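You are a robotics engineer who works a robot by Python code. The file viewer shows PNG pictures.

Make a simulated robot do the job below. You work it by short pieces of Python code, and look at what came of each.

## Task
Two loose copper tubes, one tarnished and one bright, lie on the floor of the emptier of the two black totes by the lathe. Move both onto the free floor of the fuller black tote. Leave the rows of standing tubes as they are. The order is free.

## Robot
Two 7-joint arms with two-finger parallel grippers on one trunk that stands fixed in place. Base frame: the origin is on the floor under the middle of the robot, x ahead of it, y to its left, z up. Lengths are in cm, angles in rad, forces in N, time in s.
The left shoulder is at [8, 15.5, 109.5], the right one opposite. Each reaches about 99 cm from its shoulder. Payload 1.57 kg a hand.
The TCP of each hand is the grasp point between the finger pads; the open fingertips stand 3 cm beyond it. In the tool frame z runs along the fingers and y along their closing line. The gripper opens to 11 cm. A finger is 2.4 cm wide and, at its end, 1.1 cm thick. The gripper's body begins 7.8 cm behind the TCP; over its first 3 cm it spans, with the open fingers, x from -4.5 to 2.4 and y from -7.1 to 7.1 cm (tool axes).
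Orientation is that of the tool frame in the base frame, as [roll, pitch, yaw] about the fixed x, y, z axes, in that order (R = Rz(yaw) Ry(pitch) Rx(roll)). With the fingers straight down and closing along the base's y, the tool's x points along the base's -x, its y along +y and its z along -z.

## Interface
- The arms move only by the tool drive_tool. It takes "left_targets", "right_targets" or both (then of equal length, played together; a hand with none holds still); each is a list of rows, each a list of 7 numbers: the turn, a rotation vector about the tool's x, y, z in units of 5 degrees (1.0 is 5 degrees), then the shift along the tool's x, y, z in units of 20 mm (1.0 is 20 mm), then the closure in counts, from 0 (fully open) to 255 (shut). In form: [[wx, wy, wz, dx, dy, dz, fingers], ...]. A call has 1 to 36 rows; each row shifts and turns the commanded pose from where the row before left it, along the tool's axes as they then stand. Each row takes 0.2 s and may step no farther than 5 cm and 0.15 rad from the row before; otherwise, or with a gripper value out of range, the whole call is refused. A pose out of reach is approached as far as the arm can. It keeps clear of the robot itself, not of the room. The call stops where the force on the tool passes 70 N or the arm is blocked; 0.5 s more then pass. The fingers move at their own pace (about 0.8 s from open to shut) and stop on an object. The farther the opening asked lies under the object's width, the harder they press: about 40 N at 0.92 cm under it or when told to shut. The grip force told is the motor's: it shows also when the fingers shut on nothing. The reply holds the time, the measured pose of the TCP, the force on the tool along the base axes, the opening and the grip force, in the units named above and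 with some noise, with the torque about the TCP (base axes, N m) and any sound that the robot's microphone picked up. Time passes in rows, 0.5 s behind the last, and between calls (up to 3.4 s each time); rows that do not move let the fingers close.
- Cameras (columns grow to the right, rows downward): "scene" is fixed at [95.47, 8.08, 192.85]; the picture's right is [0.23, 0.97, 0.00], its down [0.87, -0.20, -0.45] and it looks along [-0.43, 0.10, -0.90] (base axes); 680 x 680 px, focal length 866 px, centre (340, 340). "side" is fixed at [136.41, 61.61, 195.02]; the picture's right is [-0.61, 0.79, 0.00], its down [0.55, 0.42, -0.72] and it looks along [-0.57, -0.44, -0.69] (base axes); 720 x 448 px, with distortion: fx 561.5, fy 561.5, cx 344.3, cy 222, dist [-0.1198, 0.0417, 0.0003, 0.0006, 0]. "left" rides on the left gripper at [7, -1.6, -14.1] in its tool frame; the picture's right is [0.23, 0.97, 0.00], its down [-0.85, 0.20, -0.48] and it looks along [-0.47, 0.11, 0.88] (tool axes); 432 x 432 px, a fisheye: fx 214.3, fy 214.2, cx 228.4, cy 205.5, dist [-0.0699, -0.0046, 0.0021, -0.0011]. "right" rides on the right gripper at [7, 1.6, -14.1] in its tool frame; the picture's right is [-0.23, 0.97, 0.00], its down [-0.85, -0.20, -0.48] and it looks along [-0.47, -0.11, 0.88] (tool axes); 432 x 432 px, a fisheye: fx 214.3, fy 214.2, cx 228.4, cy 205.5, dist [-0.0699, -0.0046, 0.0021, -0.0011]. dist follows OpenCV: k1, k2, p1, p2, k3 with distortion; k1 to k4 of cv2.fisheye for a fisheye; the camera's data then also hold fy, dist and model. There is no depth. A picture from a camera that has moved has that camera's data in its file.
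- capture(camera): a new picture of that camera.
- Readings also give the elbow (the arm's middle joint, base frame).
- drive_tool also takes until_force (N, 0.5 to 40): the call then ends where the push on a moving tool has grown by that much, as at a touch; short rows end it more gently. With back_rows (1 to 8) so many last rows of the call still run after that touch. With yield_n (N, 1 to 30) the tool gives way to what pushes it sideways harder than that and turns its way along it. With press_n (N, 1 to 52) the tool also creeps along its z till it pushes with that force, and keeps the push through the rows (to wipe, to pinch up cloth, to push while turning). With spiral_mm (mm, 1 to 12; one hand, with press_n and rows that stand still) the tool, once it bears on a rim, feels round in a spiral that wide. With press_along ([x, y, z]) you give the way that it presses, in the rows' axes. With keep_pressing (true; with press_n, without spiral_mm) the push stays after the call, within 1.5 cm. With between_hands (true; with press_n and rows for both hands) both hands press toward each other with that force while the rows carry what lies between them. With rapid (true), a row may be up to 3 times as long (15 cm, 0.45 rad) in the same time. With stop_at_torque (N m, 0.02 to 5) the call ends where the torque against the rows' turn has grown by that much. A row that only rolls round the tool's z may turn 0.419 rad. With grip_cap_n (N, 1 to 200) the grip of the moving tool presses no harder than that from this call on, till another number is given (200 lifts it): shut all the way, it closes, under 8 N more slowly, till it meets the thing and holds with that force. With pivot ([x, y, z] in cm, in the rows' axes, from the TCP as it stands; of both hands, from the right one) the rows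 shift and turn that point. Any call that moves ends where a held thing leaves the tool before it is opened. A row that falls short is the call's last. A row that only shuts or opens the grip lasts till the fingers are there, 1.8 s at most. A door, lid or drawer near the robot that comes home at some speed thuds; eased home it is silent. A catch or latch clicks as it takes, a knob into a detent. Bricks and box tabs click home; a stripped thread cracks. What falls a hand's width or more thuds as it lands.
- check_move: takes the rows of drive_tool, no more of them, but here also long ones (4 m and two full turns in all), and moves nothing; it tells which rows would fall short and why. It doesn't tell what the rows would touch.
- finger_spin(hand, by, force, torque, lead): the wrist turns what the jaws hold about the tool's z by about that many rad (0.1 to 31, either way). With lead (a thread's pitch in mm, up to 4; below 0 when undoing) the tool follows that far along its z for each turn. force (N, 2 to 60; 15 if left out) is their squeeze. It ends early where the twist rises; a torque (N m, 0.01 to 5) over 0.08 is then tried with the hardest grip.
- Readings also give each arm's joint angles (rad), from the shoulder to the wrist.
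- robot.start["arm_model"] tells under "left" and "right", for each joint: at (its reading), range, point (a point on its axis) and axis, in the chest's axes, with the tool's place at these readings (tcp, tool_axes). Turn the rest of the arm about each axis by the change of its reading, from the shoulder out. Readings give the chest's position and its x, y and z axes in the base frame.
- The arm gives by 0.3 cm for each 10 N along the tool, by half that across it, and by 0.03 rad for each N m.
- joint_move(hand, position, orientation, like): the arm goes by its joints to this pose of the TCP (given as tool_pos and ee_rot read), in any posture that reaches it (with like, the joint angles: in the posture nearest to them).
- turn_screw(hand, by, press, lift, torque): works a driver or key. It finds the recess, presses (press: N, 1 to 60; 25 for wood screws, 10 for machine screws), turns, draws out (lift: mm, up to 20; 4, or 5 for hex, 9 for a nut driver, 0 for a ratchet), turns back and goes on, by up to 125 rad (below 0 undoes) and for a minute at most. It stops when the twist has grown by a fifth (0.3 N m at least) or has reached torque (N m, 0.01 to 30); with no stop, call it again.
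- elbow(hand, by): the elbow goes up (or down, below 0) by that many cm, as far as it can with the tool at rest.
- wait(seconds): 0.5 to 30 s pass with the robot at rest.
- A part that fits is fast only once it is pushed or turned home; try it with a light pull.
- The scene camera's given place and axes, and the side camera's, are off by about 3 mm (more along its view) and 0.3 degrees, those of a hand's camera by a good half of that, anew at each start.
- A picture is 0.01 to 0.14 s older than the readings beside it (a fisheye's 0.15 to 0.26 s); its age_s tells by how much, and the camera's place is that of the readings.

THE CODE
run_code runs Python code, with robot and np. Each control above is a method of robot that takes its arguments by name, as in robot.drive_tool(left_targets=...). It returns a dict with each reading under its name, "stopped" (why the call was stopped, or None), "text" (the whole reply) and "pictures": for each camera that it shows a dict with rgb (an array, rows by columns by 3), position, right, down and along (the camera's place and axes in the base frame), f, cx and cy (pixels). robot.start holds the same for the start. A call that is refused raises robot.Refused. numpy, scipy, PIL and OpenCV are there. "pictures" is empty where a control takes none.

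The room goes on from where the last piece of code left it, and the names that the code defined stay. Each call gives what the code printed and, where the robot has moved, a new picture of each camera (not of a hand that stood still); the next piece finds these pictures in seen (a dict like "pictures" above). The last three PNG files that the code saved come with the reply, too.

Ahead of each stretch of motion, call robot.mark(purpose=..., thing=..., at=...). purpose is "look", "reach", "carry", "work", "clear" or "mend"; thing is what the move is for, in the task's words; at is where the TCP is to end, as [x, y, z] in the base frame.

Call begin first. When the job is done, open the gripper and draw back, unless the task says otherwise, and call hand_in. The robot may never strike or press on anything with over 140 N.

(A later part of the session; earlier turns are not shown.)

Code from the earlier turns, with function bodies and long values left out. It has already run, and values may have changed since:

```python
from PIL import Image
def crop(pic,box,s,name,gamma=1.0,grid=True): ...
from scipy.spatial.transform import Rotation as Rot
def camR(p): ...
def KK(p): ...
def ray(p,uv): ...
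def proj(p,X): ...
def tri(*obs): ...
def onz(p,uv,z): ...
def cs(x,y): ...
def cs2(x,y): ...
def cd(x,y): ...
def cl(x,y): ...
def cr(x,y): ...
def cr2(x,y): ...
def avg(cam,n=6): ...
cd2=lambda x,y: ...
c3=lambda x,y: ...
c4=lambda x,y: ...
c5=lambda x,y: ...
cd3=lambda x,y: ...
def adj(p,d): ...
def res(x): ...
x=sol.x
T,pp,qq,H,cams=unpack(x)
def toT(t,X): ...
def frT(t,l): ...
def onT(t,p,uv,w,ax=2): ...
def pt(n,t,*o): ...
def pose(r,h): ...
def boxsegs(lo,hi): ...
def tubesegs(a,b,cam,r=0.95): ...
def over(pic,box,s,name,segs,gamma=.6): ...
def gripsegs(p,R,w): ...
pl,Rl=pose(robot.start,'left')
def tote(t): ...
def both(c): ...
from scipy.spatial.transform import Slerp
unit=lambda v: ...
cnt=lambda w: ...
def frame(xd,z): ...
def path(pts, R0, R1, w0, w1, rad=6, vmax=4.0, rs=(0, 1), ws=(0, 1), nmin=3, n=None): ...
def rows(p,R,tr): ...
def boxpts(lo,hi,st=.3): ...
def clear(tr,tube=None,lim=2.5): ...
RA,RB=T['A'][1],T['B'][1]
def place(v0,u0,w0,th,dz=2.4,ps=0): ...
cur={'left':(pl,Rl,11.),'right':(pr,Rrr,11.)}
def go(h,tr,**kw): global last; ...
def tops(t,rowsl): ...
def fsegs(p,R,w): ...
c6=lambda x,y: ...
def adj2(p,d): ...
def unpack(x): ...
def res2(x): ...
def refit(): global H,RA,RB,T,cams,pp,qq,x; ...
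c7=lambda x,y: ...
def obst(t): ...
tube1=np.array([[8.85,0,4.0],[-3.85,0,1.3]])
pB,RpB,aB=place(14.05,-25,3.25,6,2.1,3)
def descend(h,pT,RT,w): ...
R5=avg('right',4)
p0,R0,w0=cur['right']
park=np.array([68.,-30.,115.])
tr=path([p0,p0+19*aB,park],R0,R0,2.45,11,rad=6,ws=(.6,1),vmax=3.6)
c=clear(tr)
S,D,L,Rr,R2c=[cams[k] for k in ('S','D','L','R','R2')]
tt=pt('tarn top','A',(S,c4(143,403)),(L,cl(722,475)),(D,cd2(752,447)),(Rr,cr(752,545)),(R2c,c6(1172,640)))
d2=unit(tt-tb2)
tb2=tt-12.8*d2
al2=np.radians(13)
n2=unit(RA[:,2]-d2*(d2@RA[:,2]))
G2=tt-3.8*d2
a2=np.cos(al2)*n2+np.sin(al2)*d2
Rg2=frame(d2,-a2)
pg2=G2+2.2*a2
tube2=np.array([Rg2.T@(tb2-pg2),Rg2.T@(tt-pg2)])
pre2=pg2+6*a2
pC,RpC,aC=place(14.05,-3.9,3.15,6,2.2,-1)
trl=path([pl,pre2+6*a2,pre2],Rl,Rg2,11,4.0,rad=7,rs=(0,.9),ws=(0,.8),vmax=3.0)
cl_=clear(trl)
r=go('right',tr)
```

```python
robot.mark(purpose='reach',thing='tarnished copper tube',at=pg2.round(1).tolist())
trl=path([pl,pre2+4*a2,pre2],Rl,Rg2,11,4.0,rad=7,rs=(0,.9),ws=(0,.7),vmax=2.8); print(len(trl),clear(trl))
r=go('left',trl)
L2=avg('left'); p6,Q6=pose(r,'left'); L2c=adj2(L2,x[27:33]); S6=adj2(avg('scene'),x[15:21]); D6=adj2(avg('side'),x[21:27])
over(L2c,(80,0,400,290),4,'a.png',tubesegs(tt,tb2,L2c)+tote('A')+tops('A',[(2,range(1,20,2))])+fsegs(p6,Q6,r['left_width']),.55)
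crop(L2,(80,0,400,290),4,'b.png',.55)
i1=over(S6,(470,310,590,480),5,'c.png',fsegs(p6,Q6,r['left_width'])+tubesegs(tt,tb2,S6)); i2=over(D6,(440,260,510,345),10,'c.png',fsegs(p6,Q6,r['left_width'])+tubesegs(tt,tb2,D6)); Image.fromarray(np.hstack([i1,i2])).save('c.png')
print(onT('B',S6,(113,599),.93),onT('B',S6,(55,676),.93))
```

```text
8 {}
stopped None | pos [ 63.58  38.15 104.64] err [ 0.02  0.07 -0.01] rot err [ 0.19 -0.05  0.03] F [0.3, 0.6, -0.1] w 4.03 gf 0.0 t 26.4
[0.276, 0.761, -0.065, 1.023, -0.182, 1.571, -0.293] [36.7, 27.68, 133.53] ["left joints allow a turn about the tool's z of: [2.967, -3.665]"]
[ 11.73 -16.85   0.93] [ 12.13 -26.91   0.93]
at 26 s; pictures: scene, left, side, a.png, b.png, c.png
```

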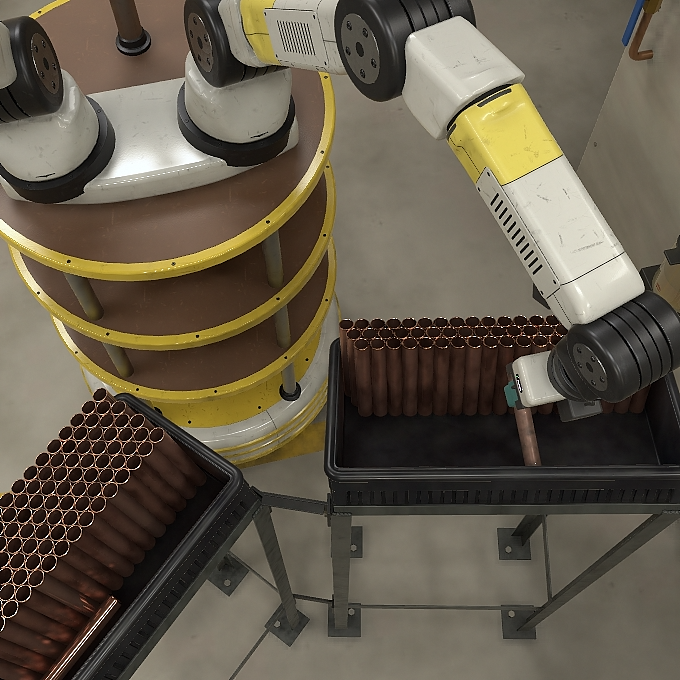

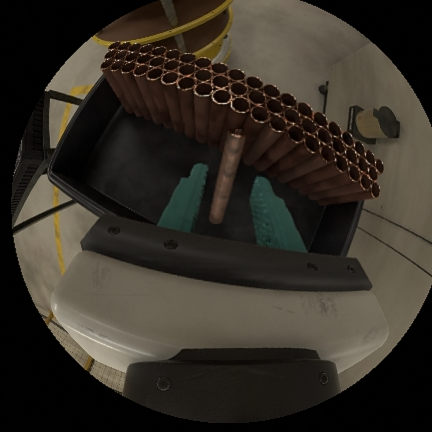

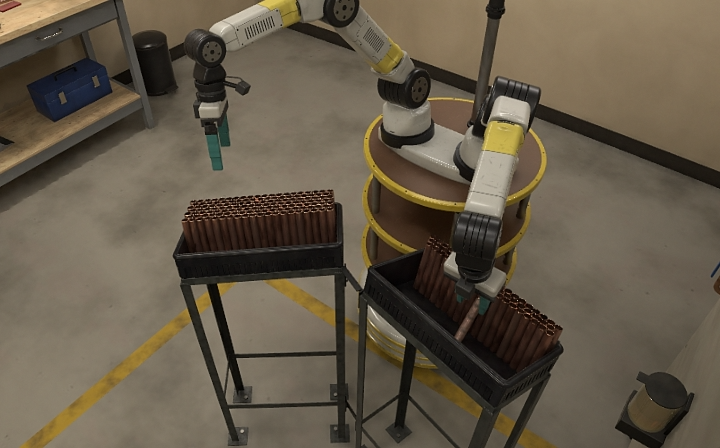

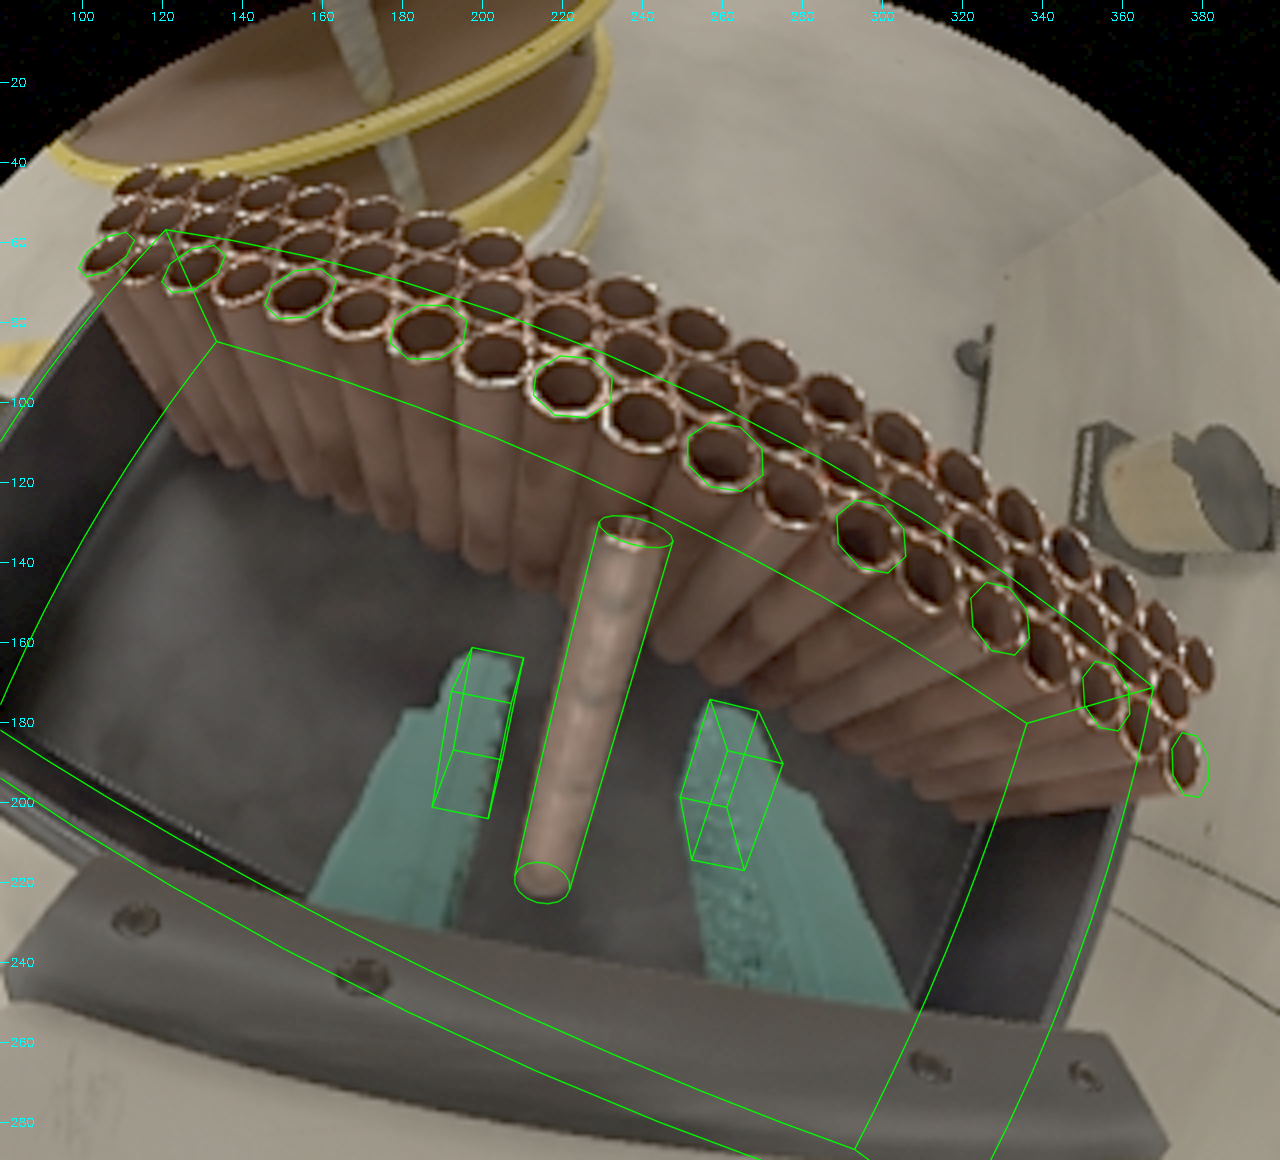

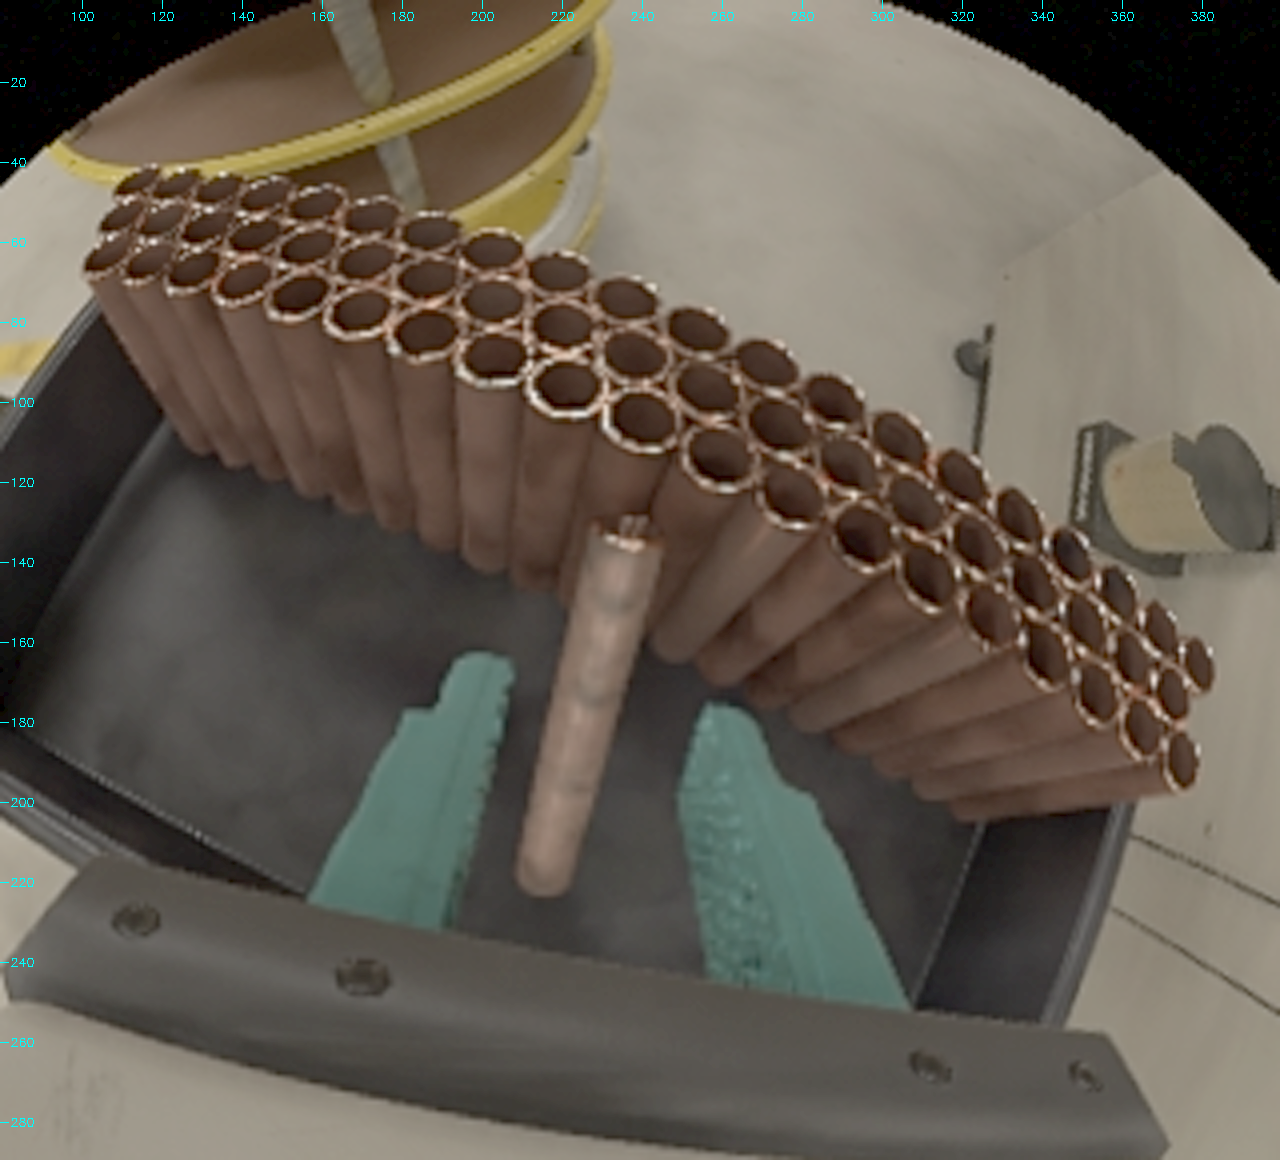

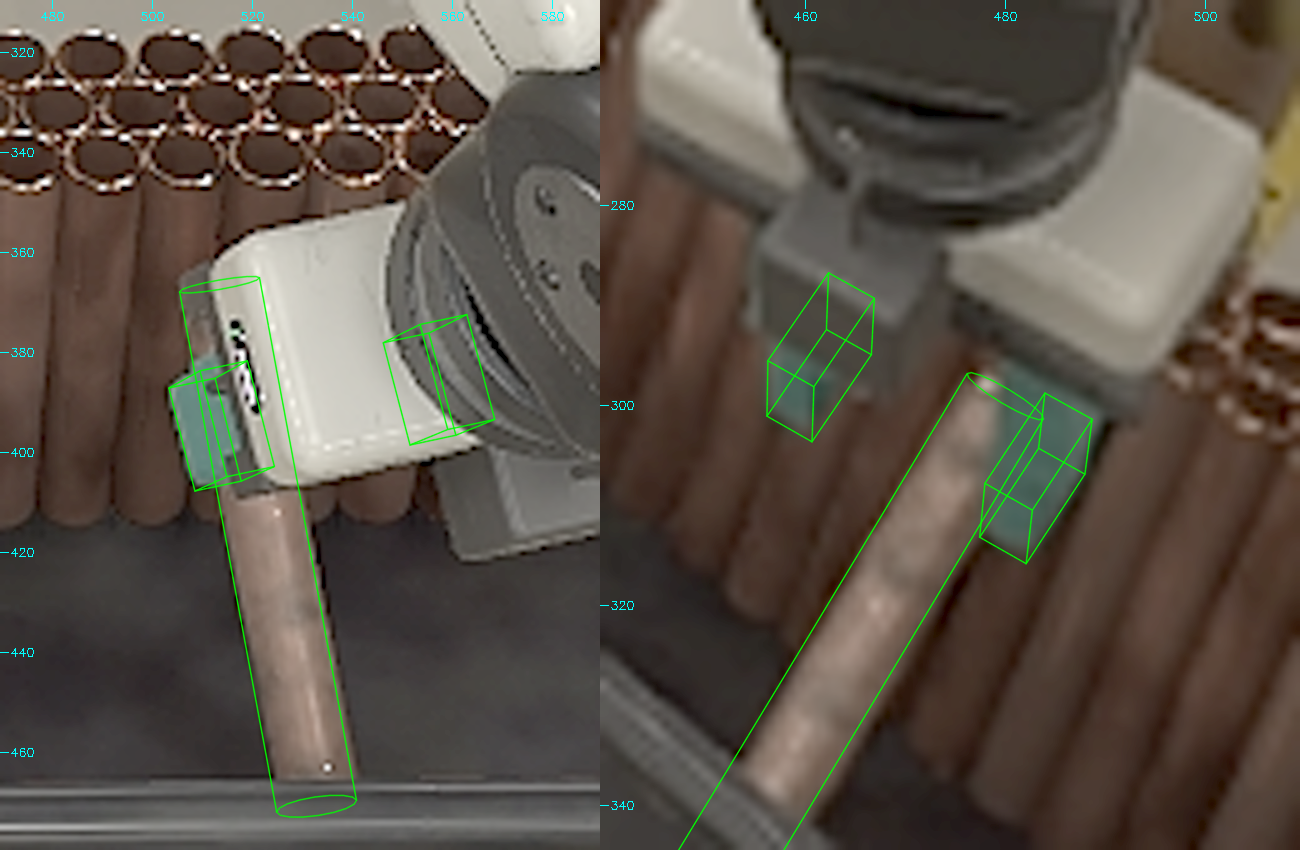

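```python
p0,R0,w0=cur['left']
pg2c=pg2+[0,-0.05,0]
tr=path([p0,pg2c],R0,Rg2,4,4,n=6)+[(pg2c,Rg2,4.),(pg2c,Rg2,0.)]
r=go('left',tr)
L3=avg('left',4); p7,Q7=pose(r,'left'); L3c=adj2(L3,x[27:33])
over(L3c,(80,0,400,290),4,'a.png',tubesegs(tt,tb2,L3c)+tops('A',[(2,range(1,20,2))])+fsegs(p7,Q7,r['left_width']),.55)
pC,RpC,aC=place(14.05,-5.2,3.15,6,2.2,-1); preC=pC+10*aC
p0,R0,w0=cur['left']
tr=path([p0,p0+[1.5,-1,11],pC+16*aC,preC],R0,RpC,0,0,rad=[6,5],rs=(.12,.85),vmax=3.8); print(len(tr),preC)
for k,t_ in enumerate(tr): print(k,t_[0],clear([t_],tube2,4))
```

```text
stopped None | pos [61.9  38.04 98.89] err [-0.04  0.03  0.01] rot err [ 0.19 -0.17  0.03] F [2.8, 1.2, -0.6] w 1.81 gf 39.4 t 29.2
[0.288, 0.754, -0.07, 1.203, -0.185, 1.396, -0.278] [35.97, 28.2, 133.77] ["left joints allow a turn about the tool's z of: [2.967, -3.84]"]
20 [ 65.1   -5.54 104.79]
0 [61.99 37.98 99.24] {'fing-A-rows': 1.38, 'tube-A-rows': -0.0, 'tube-A-far': 3.46, 'tube-A-floor': 0.58}
1 [ 62.13  37.88 100.34] {'fing-A-rows': 1.85, 'tube-A-rows': 0.47, 'tube-A-far': 2.99, 'tube-A-floor': 1.58}
2 [ 62.38  37.71 102.17] {'fing-A-rows': 2.63, 'tube-A-rows': 1.25, 'tube-A-far': 2.21, 'tube-A-floor': 3.26}
3 [ 62.73  37.44 104.72] {'fing-A-rows': 3.74, 'tube-A-rows': 2.99, 'tube-A-far': 1.1}
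4 [ 63.16  35.94 107.61] {'tube-A-far': 0.24}
5 [ 63.49  32.76 109.4 ] {'tube-A-far': 1.45}
6 [ 63.67  29.12 110.  ] {'tube-A-far': 2.27}
7 [ 63.78  25.42 110.1 ] {'tube-A-far': 3.15}
8 [ 63.9   21.72 110.17] {}
9 [ 64.01  18.02 110.24] {}
10 [ 64.12  14.32 110.31] {}
11 [ 64.23  10.62 110.38] {}
12 [ 64.34   6.92 110.45] {}
13 [ 64.45   3.22 110.52] {}
14 [ 64.57  -0.48 110.53] {}
15 [ 64.71  -3.72 109.83] {}
16 [ 64.88  -5.52 108.06] {'fing-B-rows': 3.78, 'tube-B-rows': 3.71}
17 [ 65.01  -5.76 106.25] {'fing-B-rows': 2.34, 'tube-B-rows': 3.06, 'tube-B-far': 3.88}
18 [ 65.08  -5.6  105.15] {'fing-B-rows': 1.98, 'tube-B-rows': 2.93, 'tube-B-far': 3.13}
19 [ 65.1   -5.54 104.79] {'fing-B-rows': 1.94, 'fing-B-far': 3.65, 'tube-B-rows': 2.89, 'tube-B-far': 2.92}
at 29 s; pictures: scene, left, side, a.png
```

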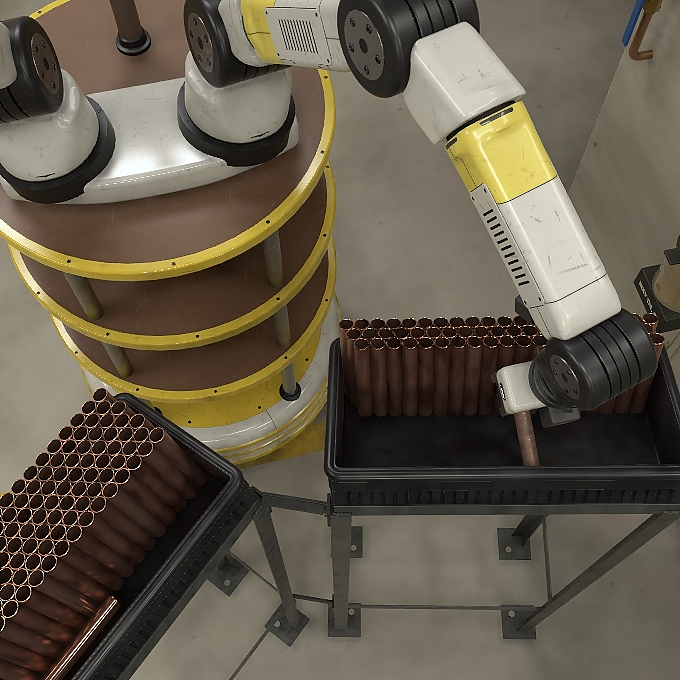

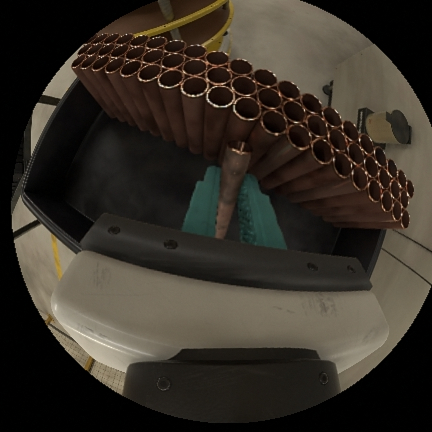

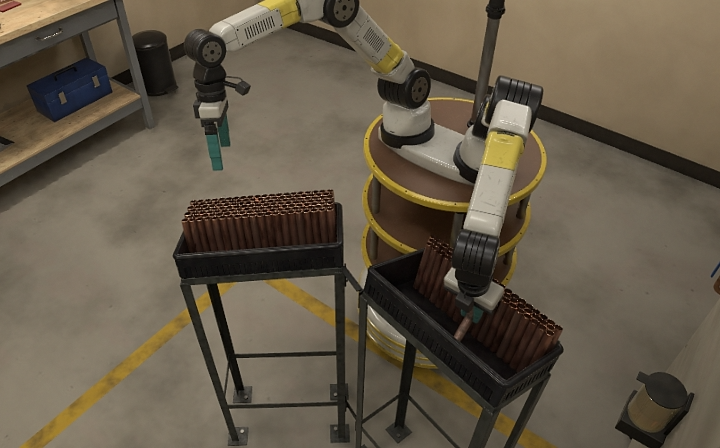

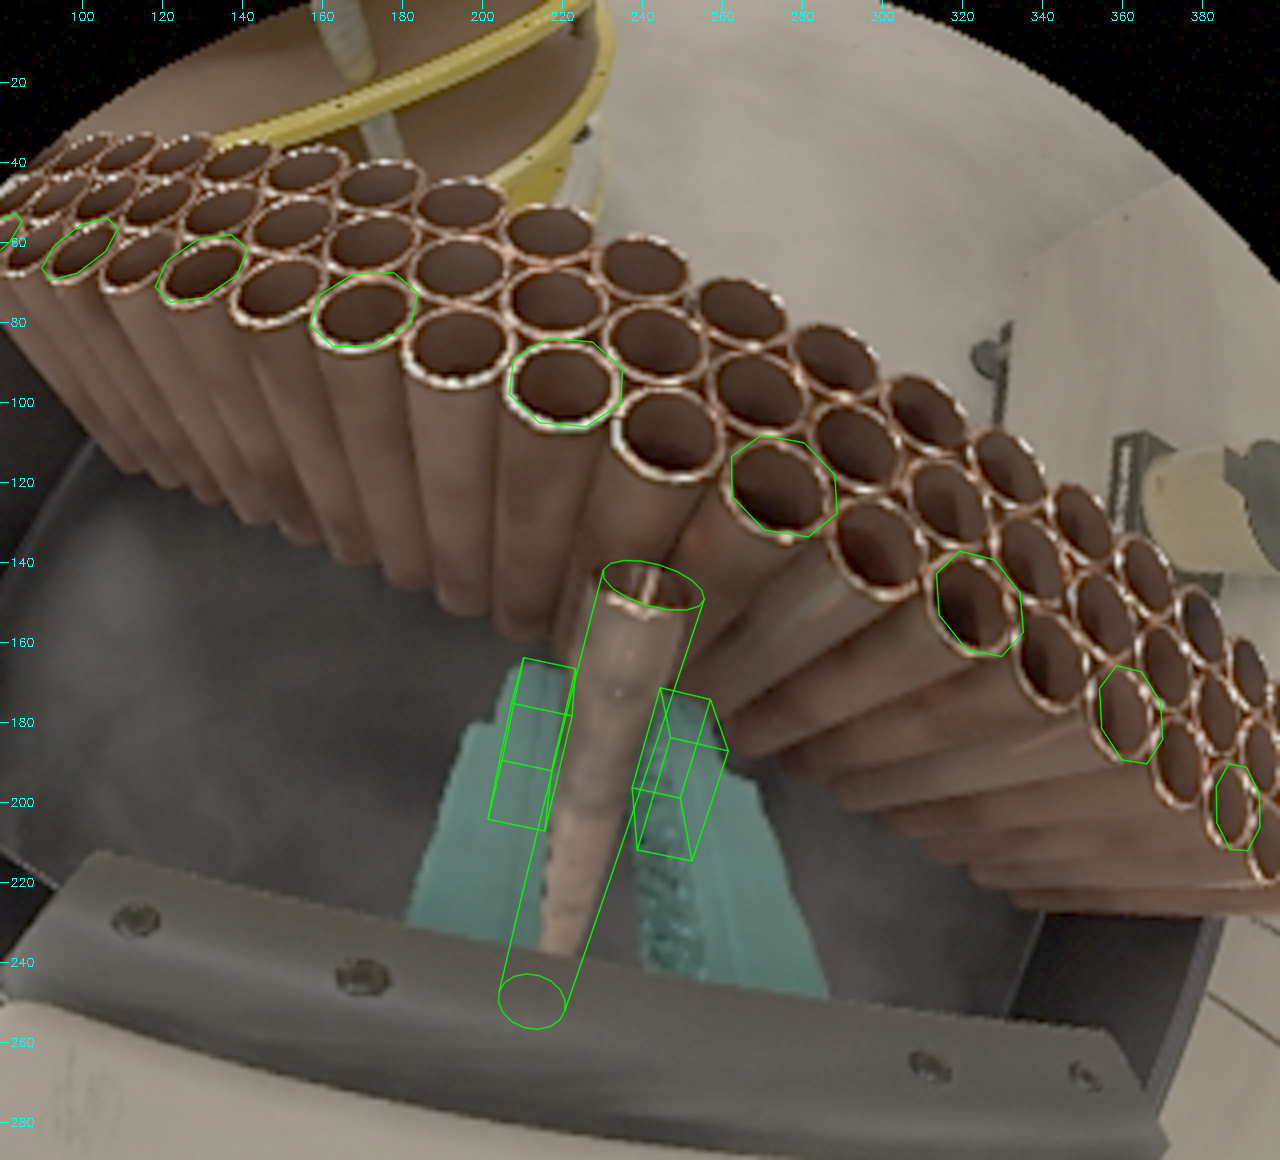

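```python
tr=path([p0,p0+[-1.2,0,13],pC+16*aC,preC],R0,RpC,0,0,rad=[6,5],rs=(.12,.85),vmax=3.8)
cs_=[clear([t_],tube2,3) for t_ in tr]; print(cs_)
assert all(min(c.values(),default=9)>1.5 for c in cs_[4:])
ck=robot.check_move(left_targets=rows(p0,R0,tr))['text']; print(ck); assert 'every row' in ck
robot.mark(purpose='carry',thing='tarnished copper tube',at=pC.round(1).tolist())
r=go('left',tr)
L4=avg('left'); p8,Q8=pose(r,'left'); L4c=adj2(L4,x[27:33]); S8=adj2(avg('scene'),x[15:21]); D8=adj2(avg('side'),x[21:27])
ta,tb_=p8+tube2@Q8.T
over(L4c,(80,0,400,290),4,'a.png',tubesegs(ta,tb_,L4c)+tote('B')+tops('B',[(6,range(0,-8,-2)),(2,range(0,-8,-2))])+fsegs(p8,Q8,1.81),.5)
crop(L4,(80,0,400,290),4,'b.png',.5)
i1=over(S8,(90,410,270,590),4,'c.png',fsegs(p8,Q8,1.81)+tubesegs(ta,tb_,S8)); i2=over(D8,(260,160,350,250),8,'c.png',fsegs(p8,Q8,1.81)+tubesegs(ta,tb_,D8)); Image.fromarray(np.hstack([i1,i2])).save('c.png')
```

```text
[{'fing-A-rows': 1.29, 'tube-A-rows': -0.09, 'tube-A-floor': 0.59}, {'fing-A-rows': 1.49, 'tube-A-rows': 0.11, 'tube-A-floor': 1.62}, {'fing-A-rows': 1.83, 'tube-A-rows': 0.46}, {'fing-A-rows': 2.31, 'tube-A-rows': 2.05, 'tube-A-far': 2.52}, {'tube-A-far': 2.39}, {}, {}, {}, {}, {}, {}, {}, {}, {}, {}, {}, {}, {}, {'fing-B-rows': 2.3}, {'fing-B-rows': 1.98, 'tube-B-rows': 2.93}, {'fing-B-rows': 1.94, 'tube-B-rows': 2.89, 'tube-B-far': 2.92}]
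every row is in reach
stopped None | pos [ 64.91  -5.54 104.78] err [-0.19  0.   -0.01] rot err [-0.02 -0.03 -0.22] F [0.3, 0.2, 0.3] w 1.81 gf 40.6 t 34.4
[-0.368, 0.719, 0.162, 1.311, -0.44, 1.248, -0.211] [34.47, 9.31, 138.02] ["left joints allow a turn about the tool's z of: [3.142, -3.84]"]
at 34 s; pictures: scene, left, side, a.png, b.png, c.png
```

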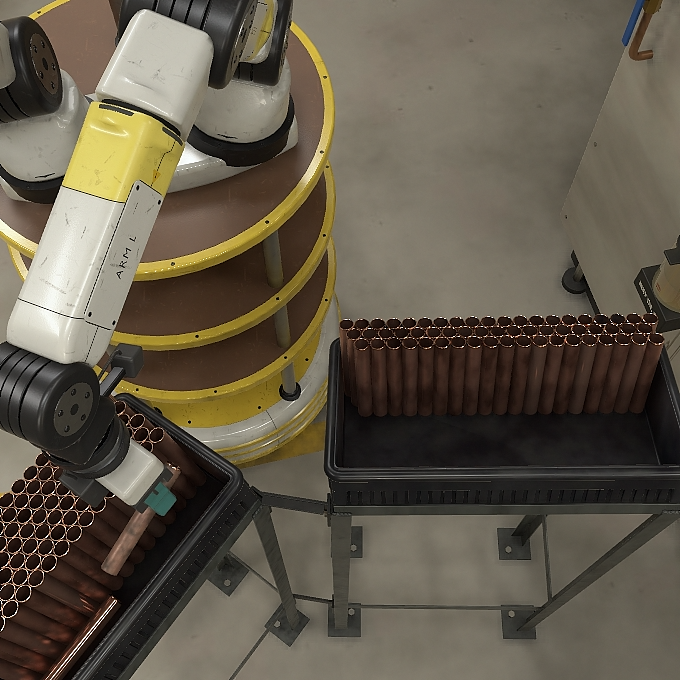

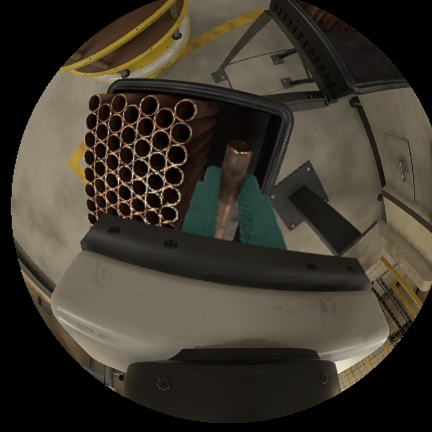

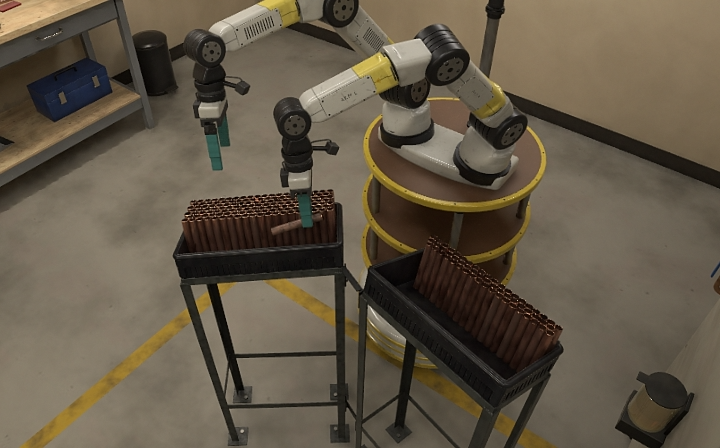

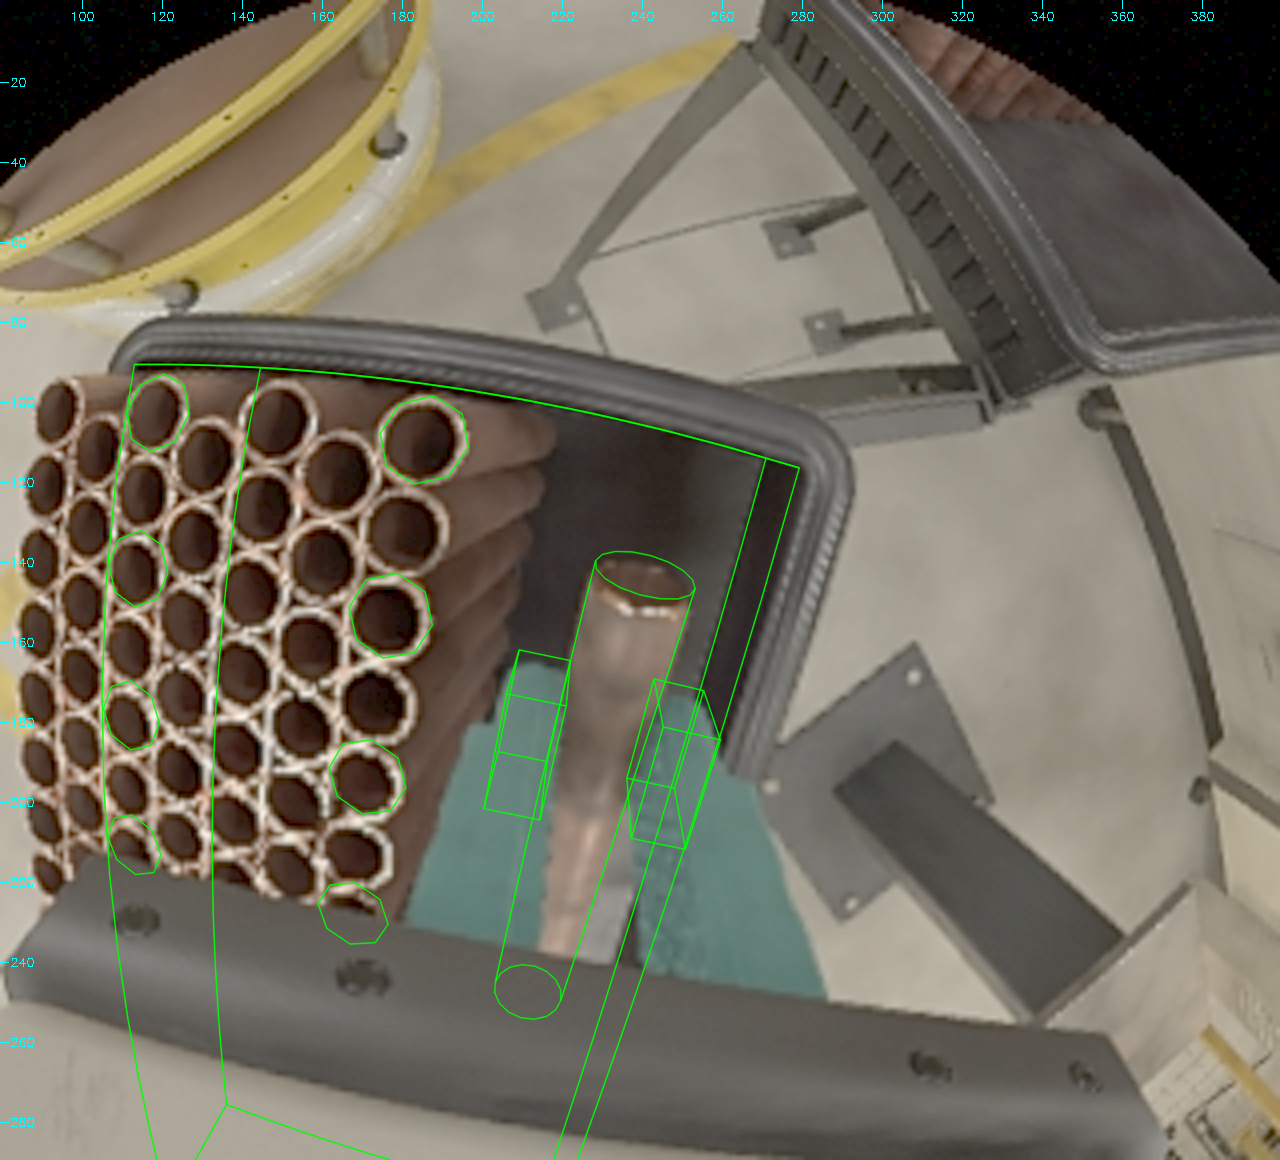

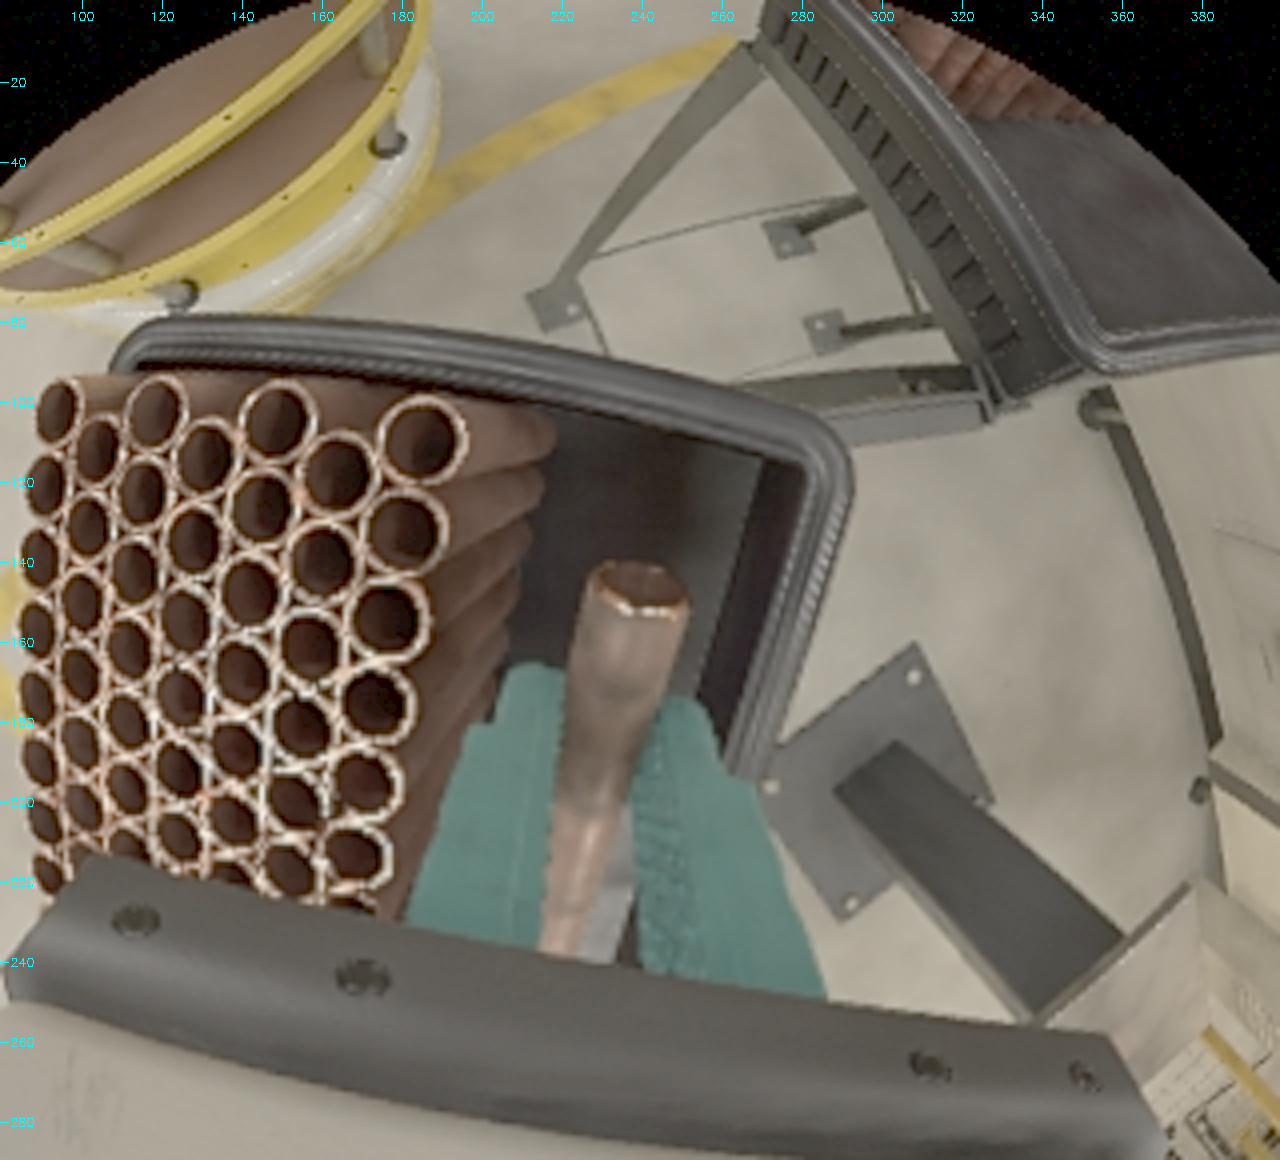

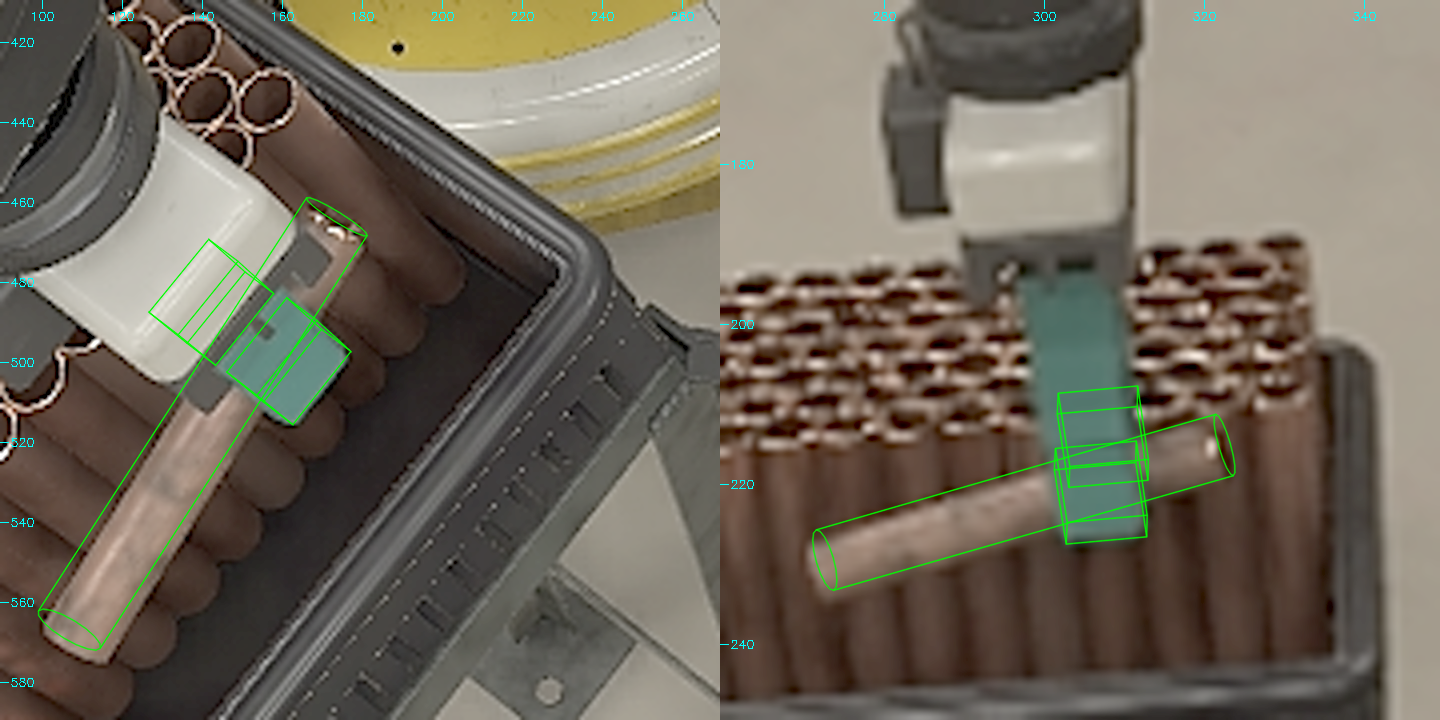

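```python
tube2=np.array([[-8.97,0,4.38],[3.55,0,1.4]])
pC,RpC,aC=place(14.07,-5.2,3.05,6,2.2,0)
print(clear([(pC,RpC,2.4)],tube2))
tr=descend('left',pC,RpC,0.); print(len(tr),clear(tr,tube2))
r=go('left',tr,until_force=2.5)
print(r['left_moment'],clear([(*pose(r,'left'),2.4)],tube2))
```

```text
{'body-B-rows': 0.49, 'fing-B-rows': 0.45, 'fing-B-far': 0.4, 'fing-B-floor': 2.01, 'tube-B-rows': 1.87, 'tube-B-floor': -0.04}
23 {'body-B-rows': 0.49, 'fing-B-rows': 0.7, 'fing-B-far': 0.64, 'fing-B-floor': 2.04, 'tube-B-rows': 1.87, 'tube-B-far': 2.26, 'tube-B-floor': -0.04}
stopped stopped in row 23 (left hand): the force on the tool changed by as much as was asked; the commanded pose now lies on the row's line, as far along as the tool got | pos [65.51 -4.05 95.28] err [-0.19 -0.14  0.44] rot err [-0.02  0.28 -0.32] F [0.4, -0.4, 0.0] w 1.81 gf 39.9 t 39.5
[-0.33, 0.801, 0.131, 1.438, -0.475, 1.021, -0.176] [36.81, 9.31, 135.11] ["left joints allow a turn about the tool's z of: [3.142, -4.189]", "stopped in row 23 (left hand): the force on the tool changed by as much as was asked; the commanded pose now lies on the row's line, as far along as the tool got"]
[-0.05, -0.04, 0.02] {'body-B-rows': 0.93, 'fing-B-rows': 0.34, 'fing-B-far': 0.55, 'fing-B-floor': 2.49, 'tube-B-rows': 1.8, 'tube-B-floor': 0.4}
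at 40 s; pictures: scene, left, side
```

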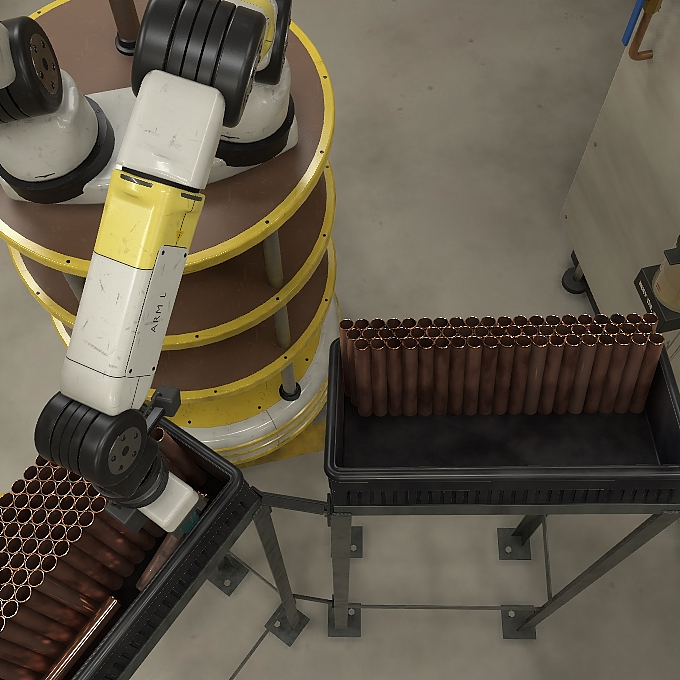

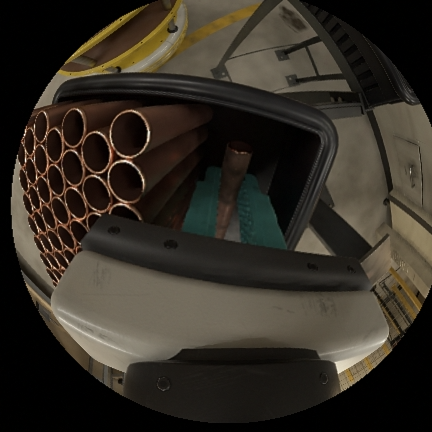

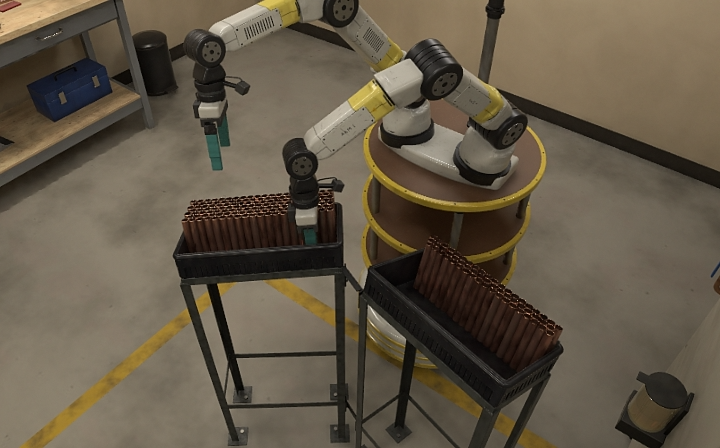

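```python
p0,R0,w0=cur['left']
parkL=np.array([61.,6.,116.])
robot.mark(purpose='clear',thing='tarnished copper tube',at=parkL.tolist())
r=go('left',[(p0,R0,2.45)])
crop(avg('left',4),(80,0,400,290),4,'a.png',.5)
tr=path([p0,p0+19*aC,parkL],R0,R0,2.45,11,rad=6,ws=(.6,1),vmax=3.6); print(len(tr),clear(tr))
```

```text
stopped None | pos [65.54 -4.02 95.3 ] err [0.03 0.03 0.02] rot err [ 0.08 -0.02  0.52] F [-0.3, 0.6, -0.6] w 2.39 gf 0.2 t 40.3
[-0.328, 0.801, 0.133, 1.438, -0.476, 1.023, -0.185] [36.81, 9.31, 135.11] ["left joints allow a turn about the tool's z of: [3.142, -4.189]"]
11 {'body-B-rows': 1.58, 'fing-B-rows': 0.38, 'fing-B-far': 0.52}
at 40 s; pictures: scene, left, side, a.png
```

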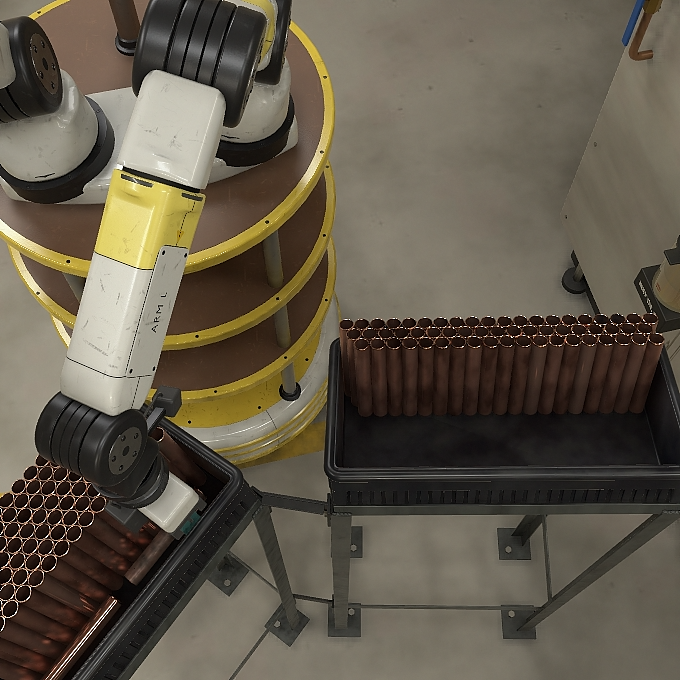

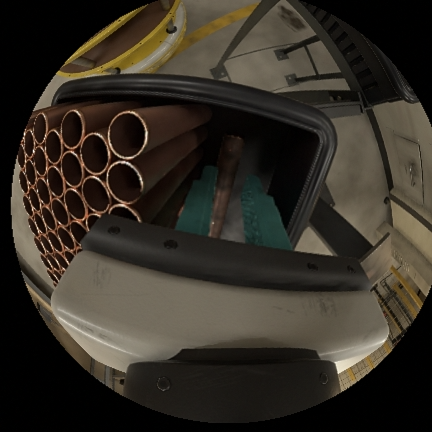

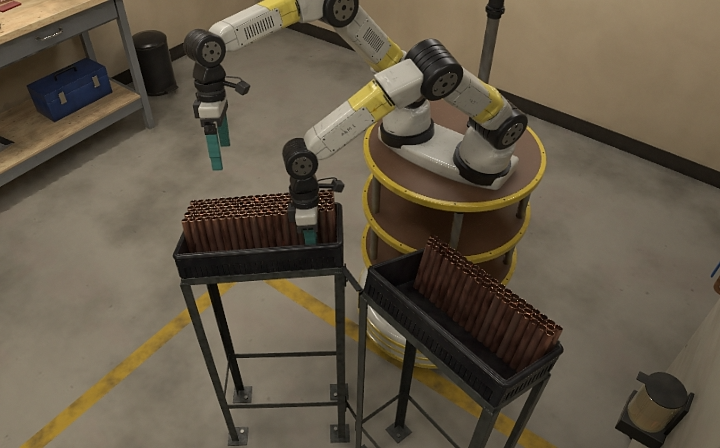

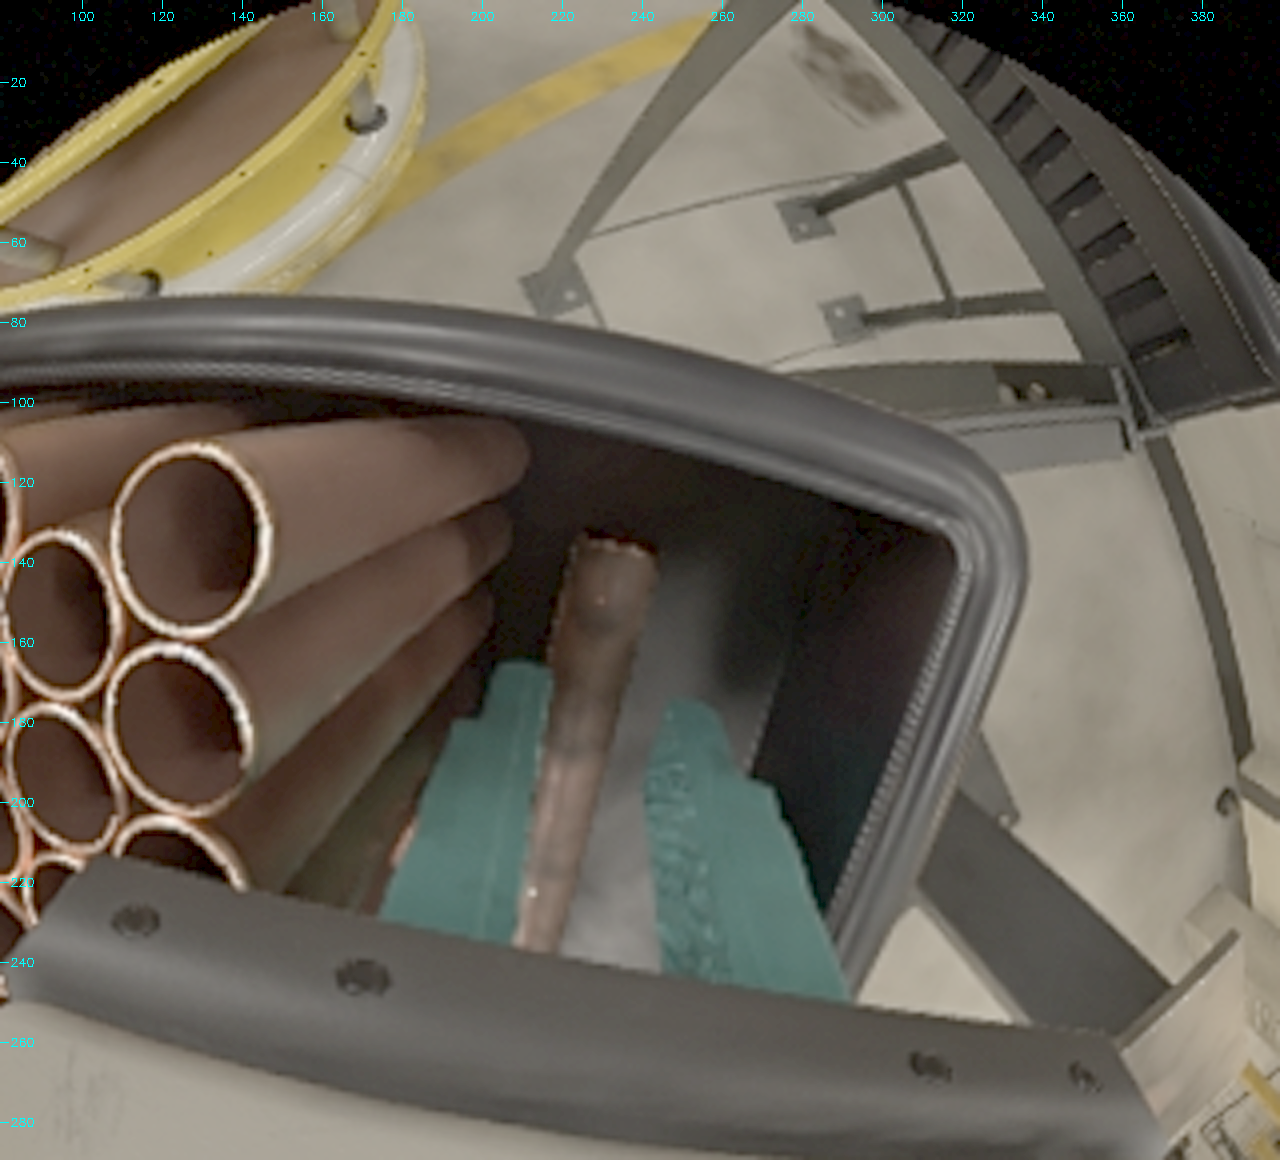

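```python
r=go('left',tr)
S9=adj2(avg('scene'),x[15:21]); D9=adj2(avg('side'),x[21:27]); L9=adj2(avg('left'),x[27:33])
i1=crop(S,(0,380,260,680),3,'a.png',.55); i2=crop(S9,(0,380,260,680),3,'a.png',.55); Image.fromarray(np.hstack([i1,i2])).save('a.png')
i1=crop(S,(310,300,680,490),3,'b.png',.55); i2=crop(S9,(310,300,680,490),3,'b.png',.55); Image.fromarray(np.vstack([i1,i2])).save('b.png')
i1=crop(D,(160,180,580,400),3,'c.png',.55); i2=crop(D9,(160,180,580,400),3,'c.png',.55); Image.fromarray(np.vstack([i1,i2])).save('c.png')
```

```text
stopped None | pos [ 61.02   6.08 115.97] err [ 0.02  0.08 -0.03] rot err [ 0.02 -0.37  0.52] F [0.0, 0.2, -0.5] w 10.98 gf 0.1 t 43.6
[-0.223, 0.417, 0.154, 1.447, -0.38, 1.34, -0.421] [26.74, 16.17, 144.0] ["left joints allow a turn about the tool's z of: [2.793, -3.665]"]
at 44 s; pictures: scene, left, side, a.png, b.png, c.png
```

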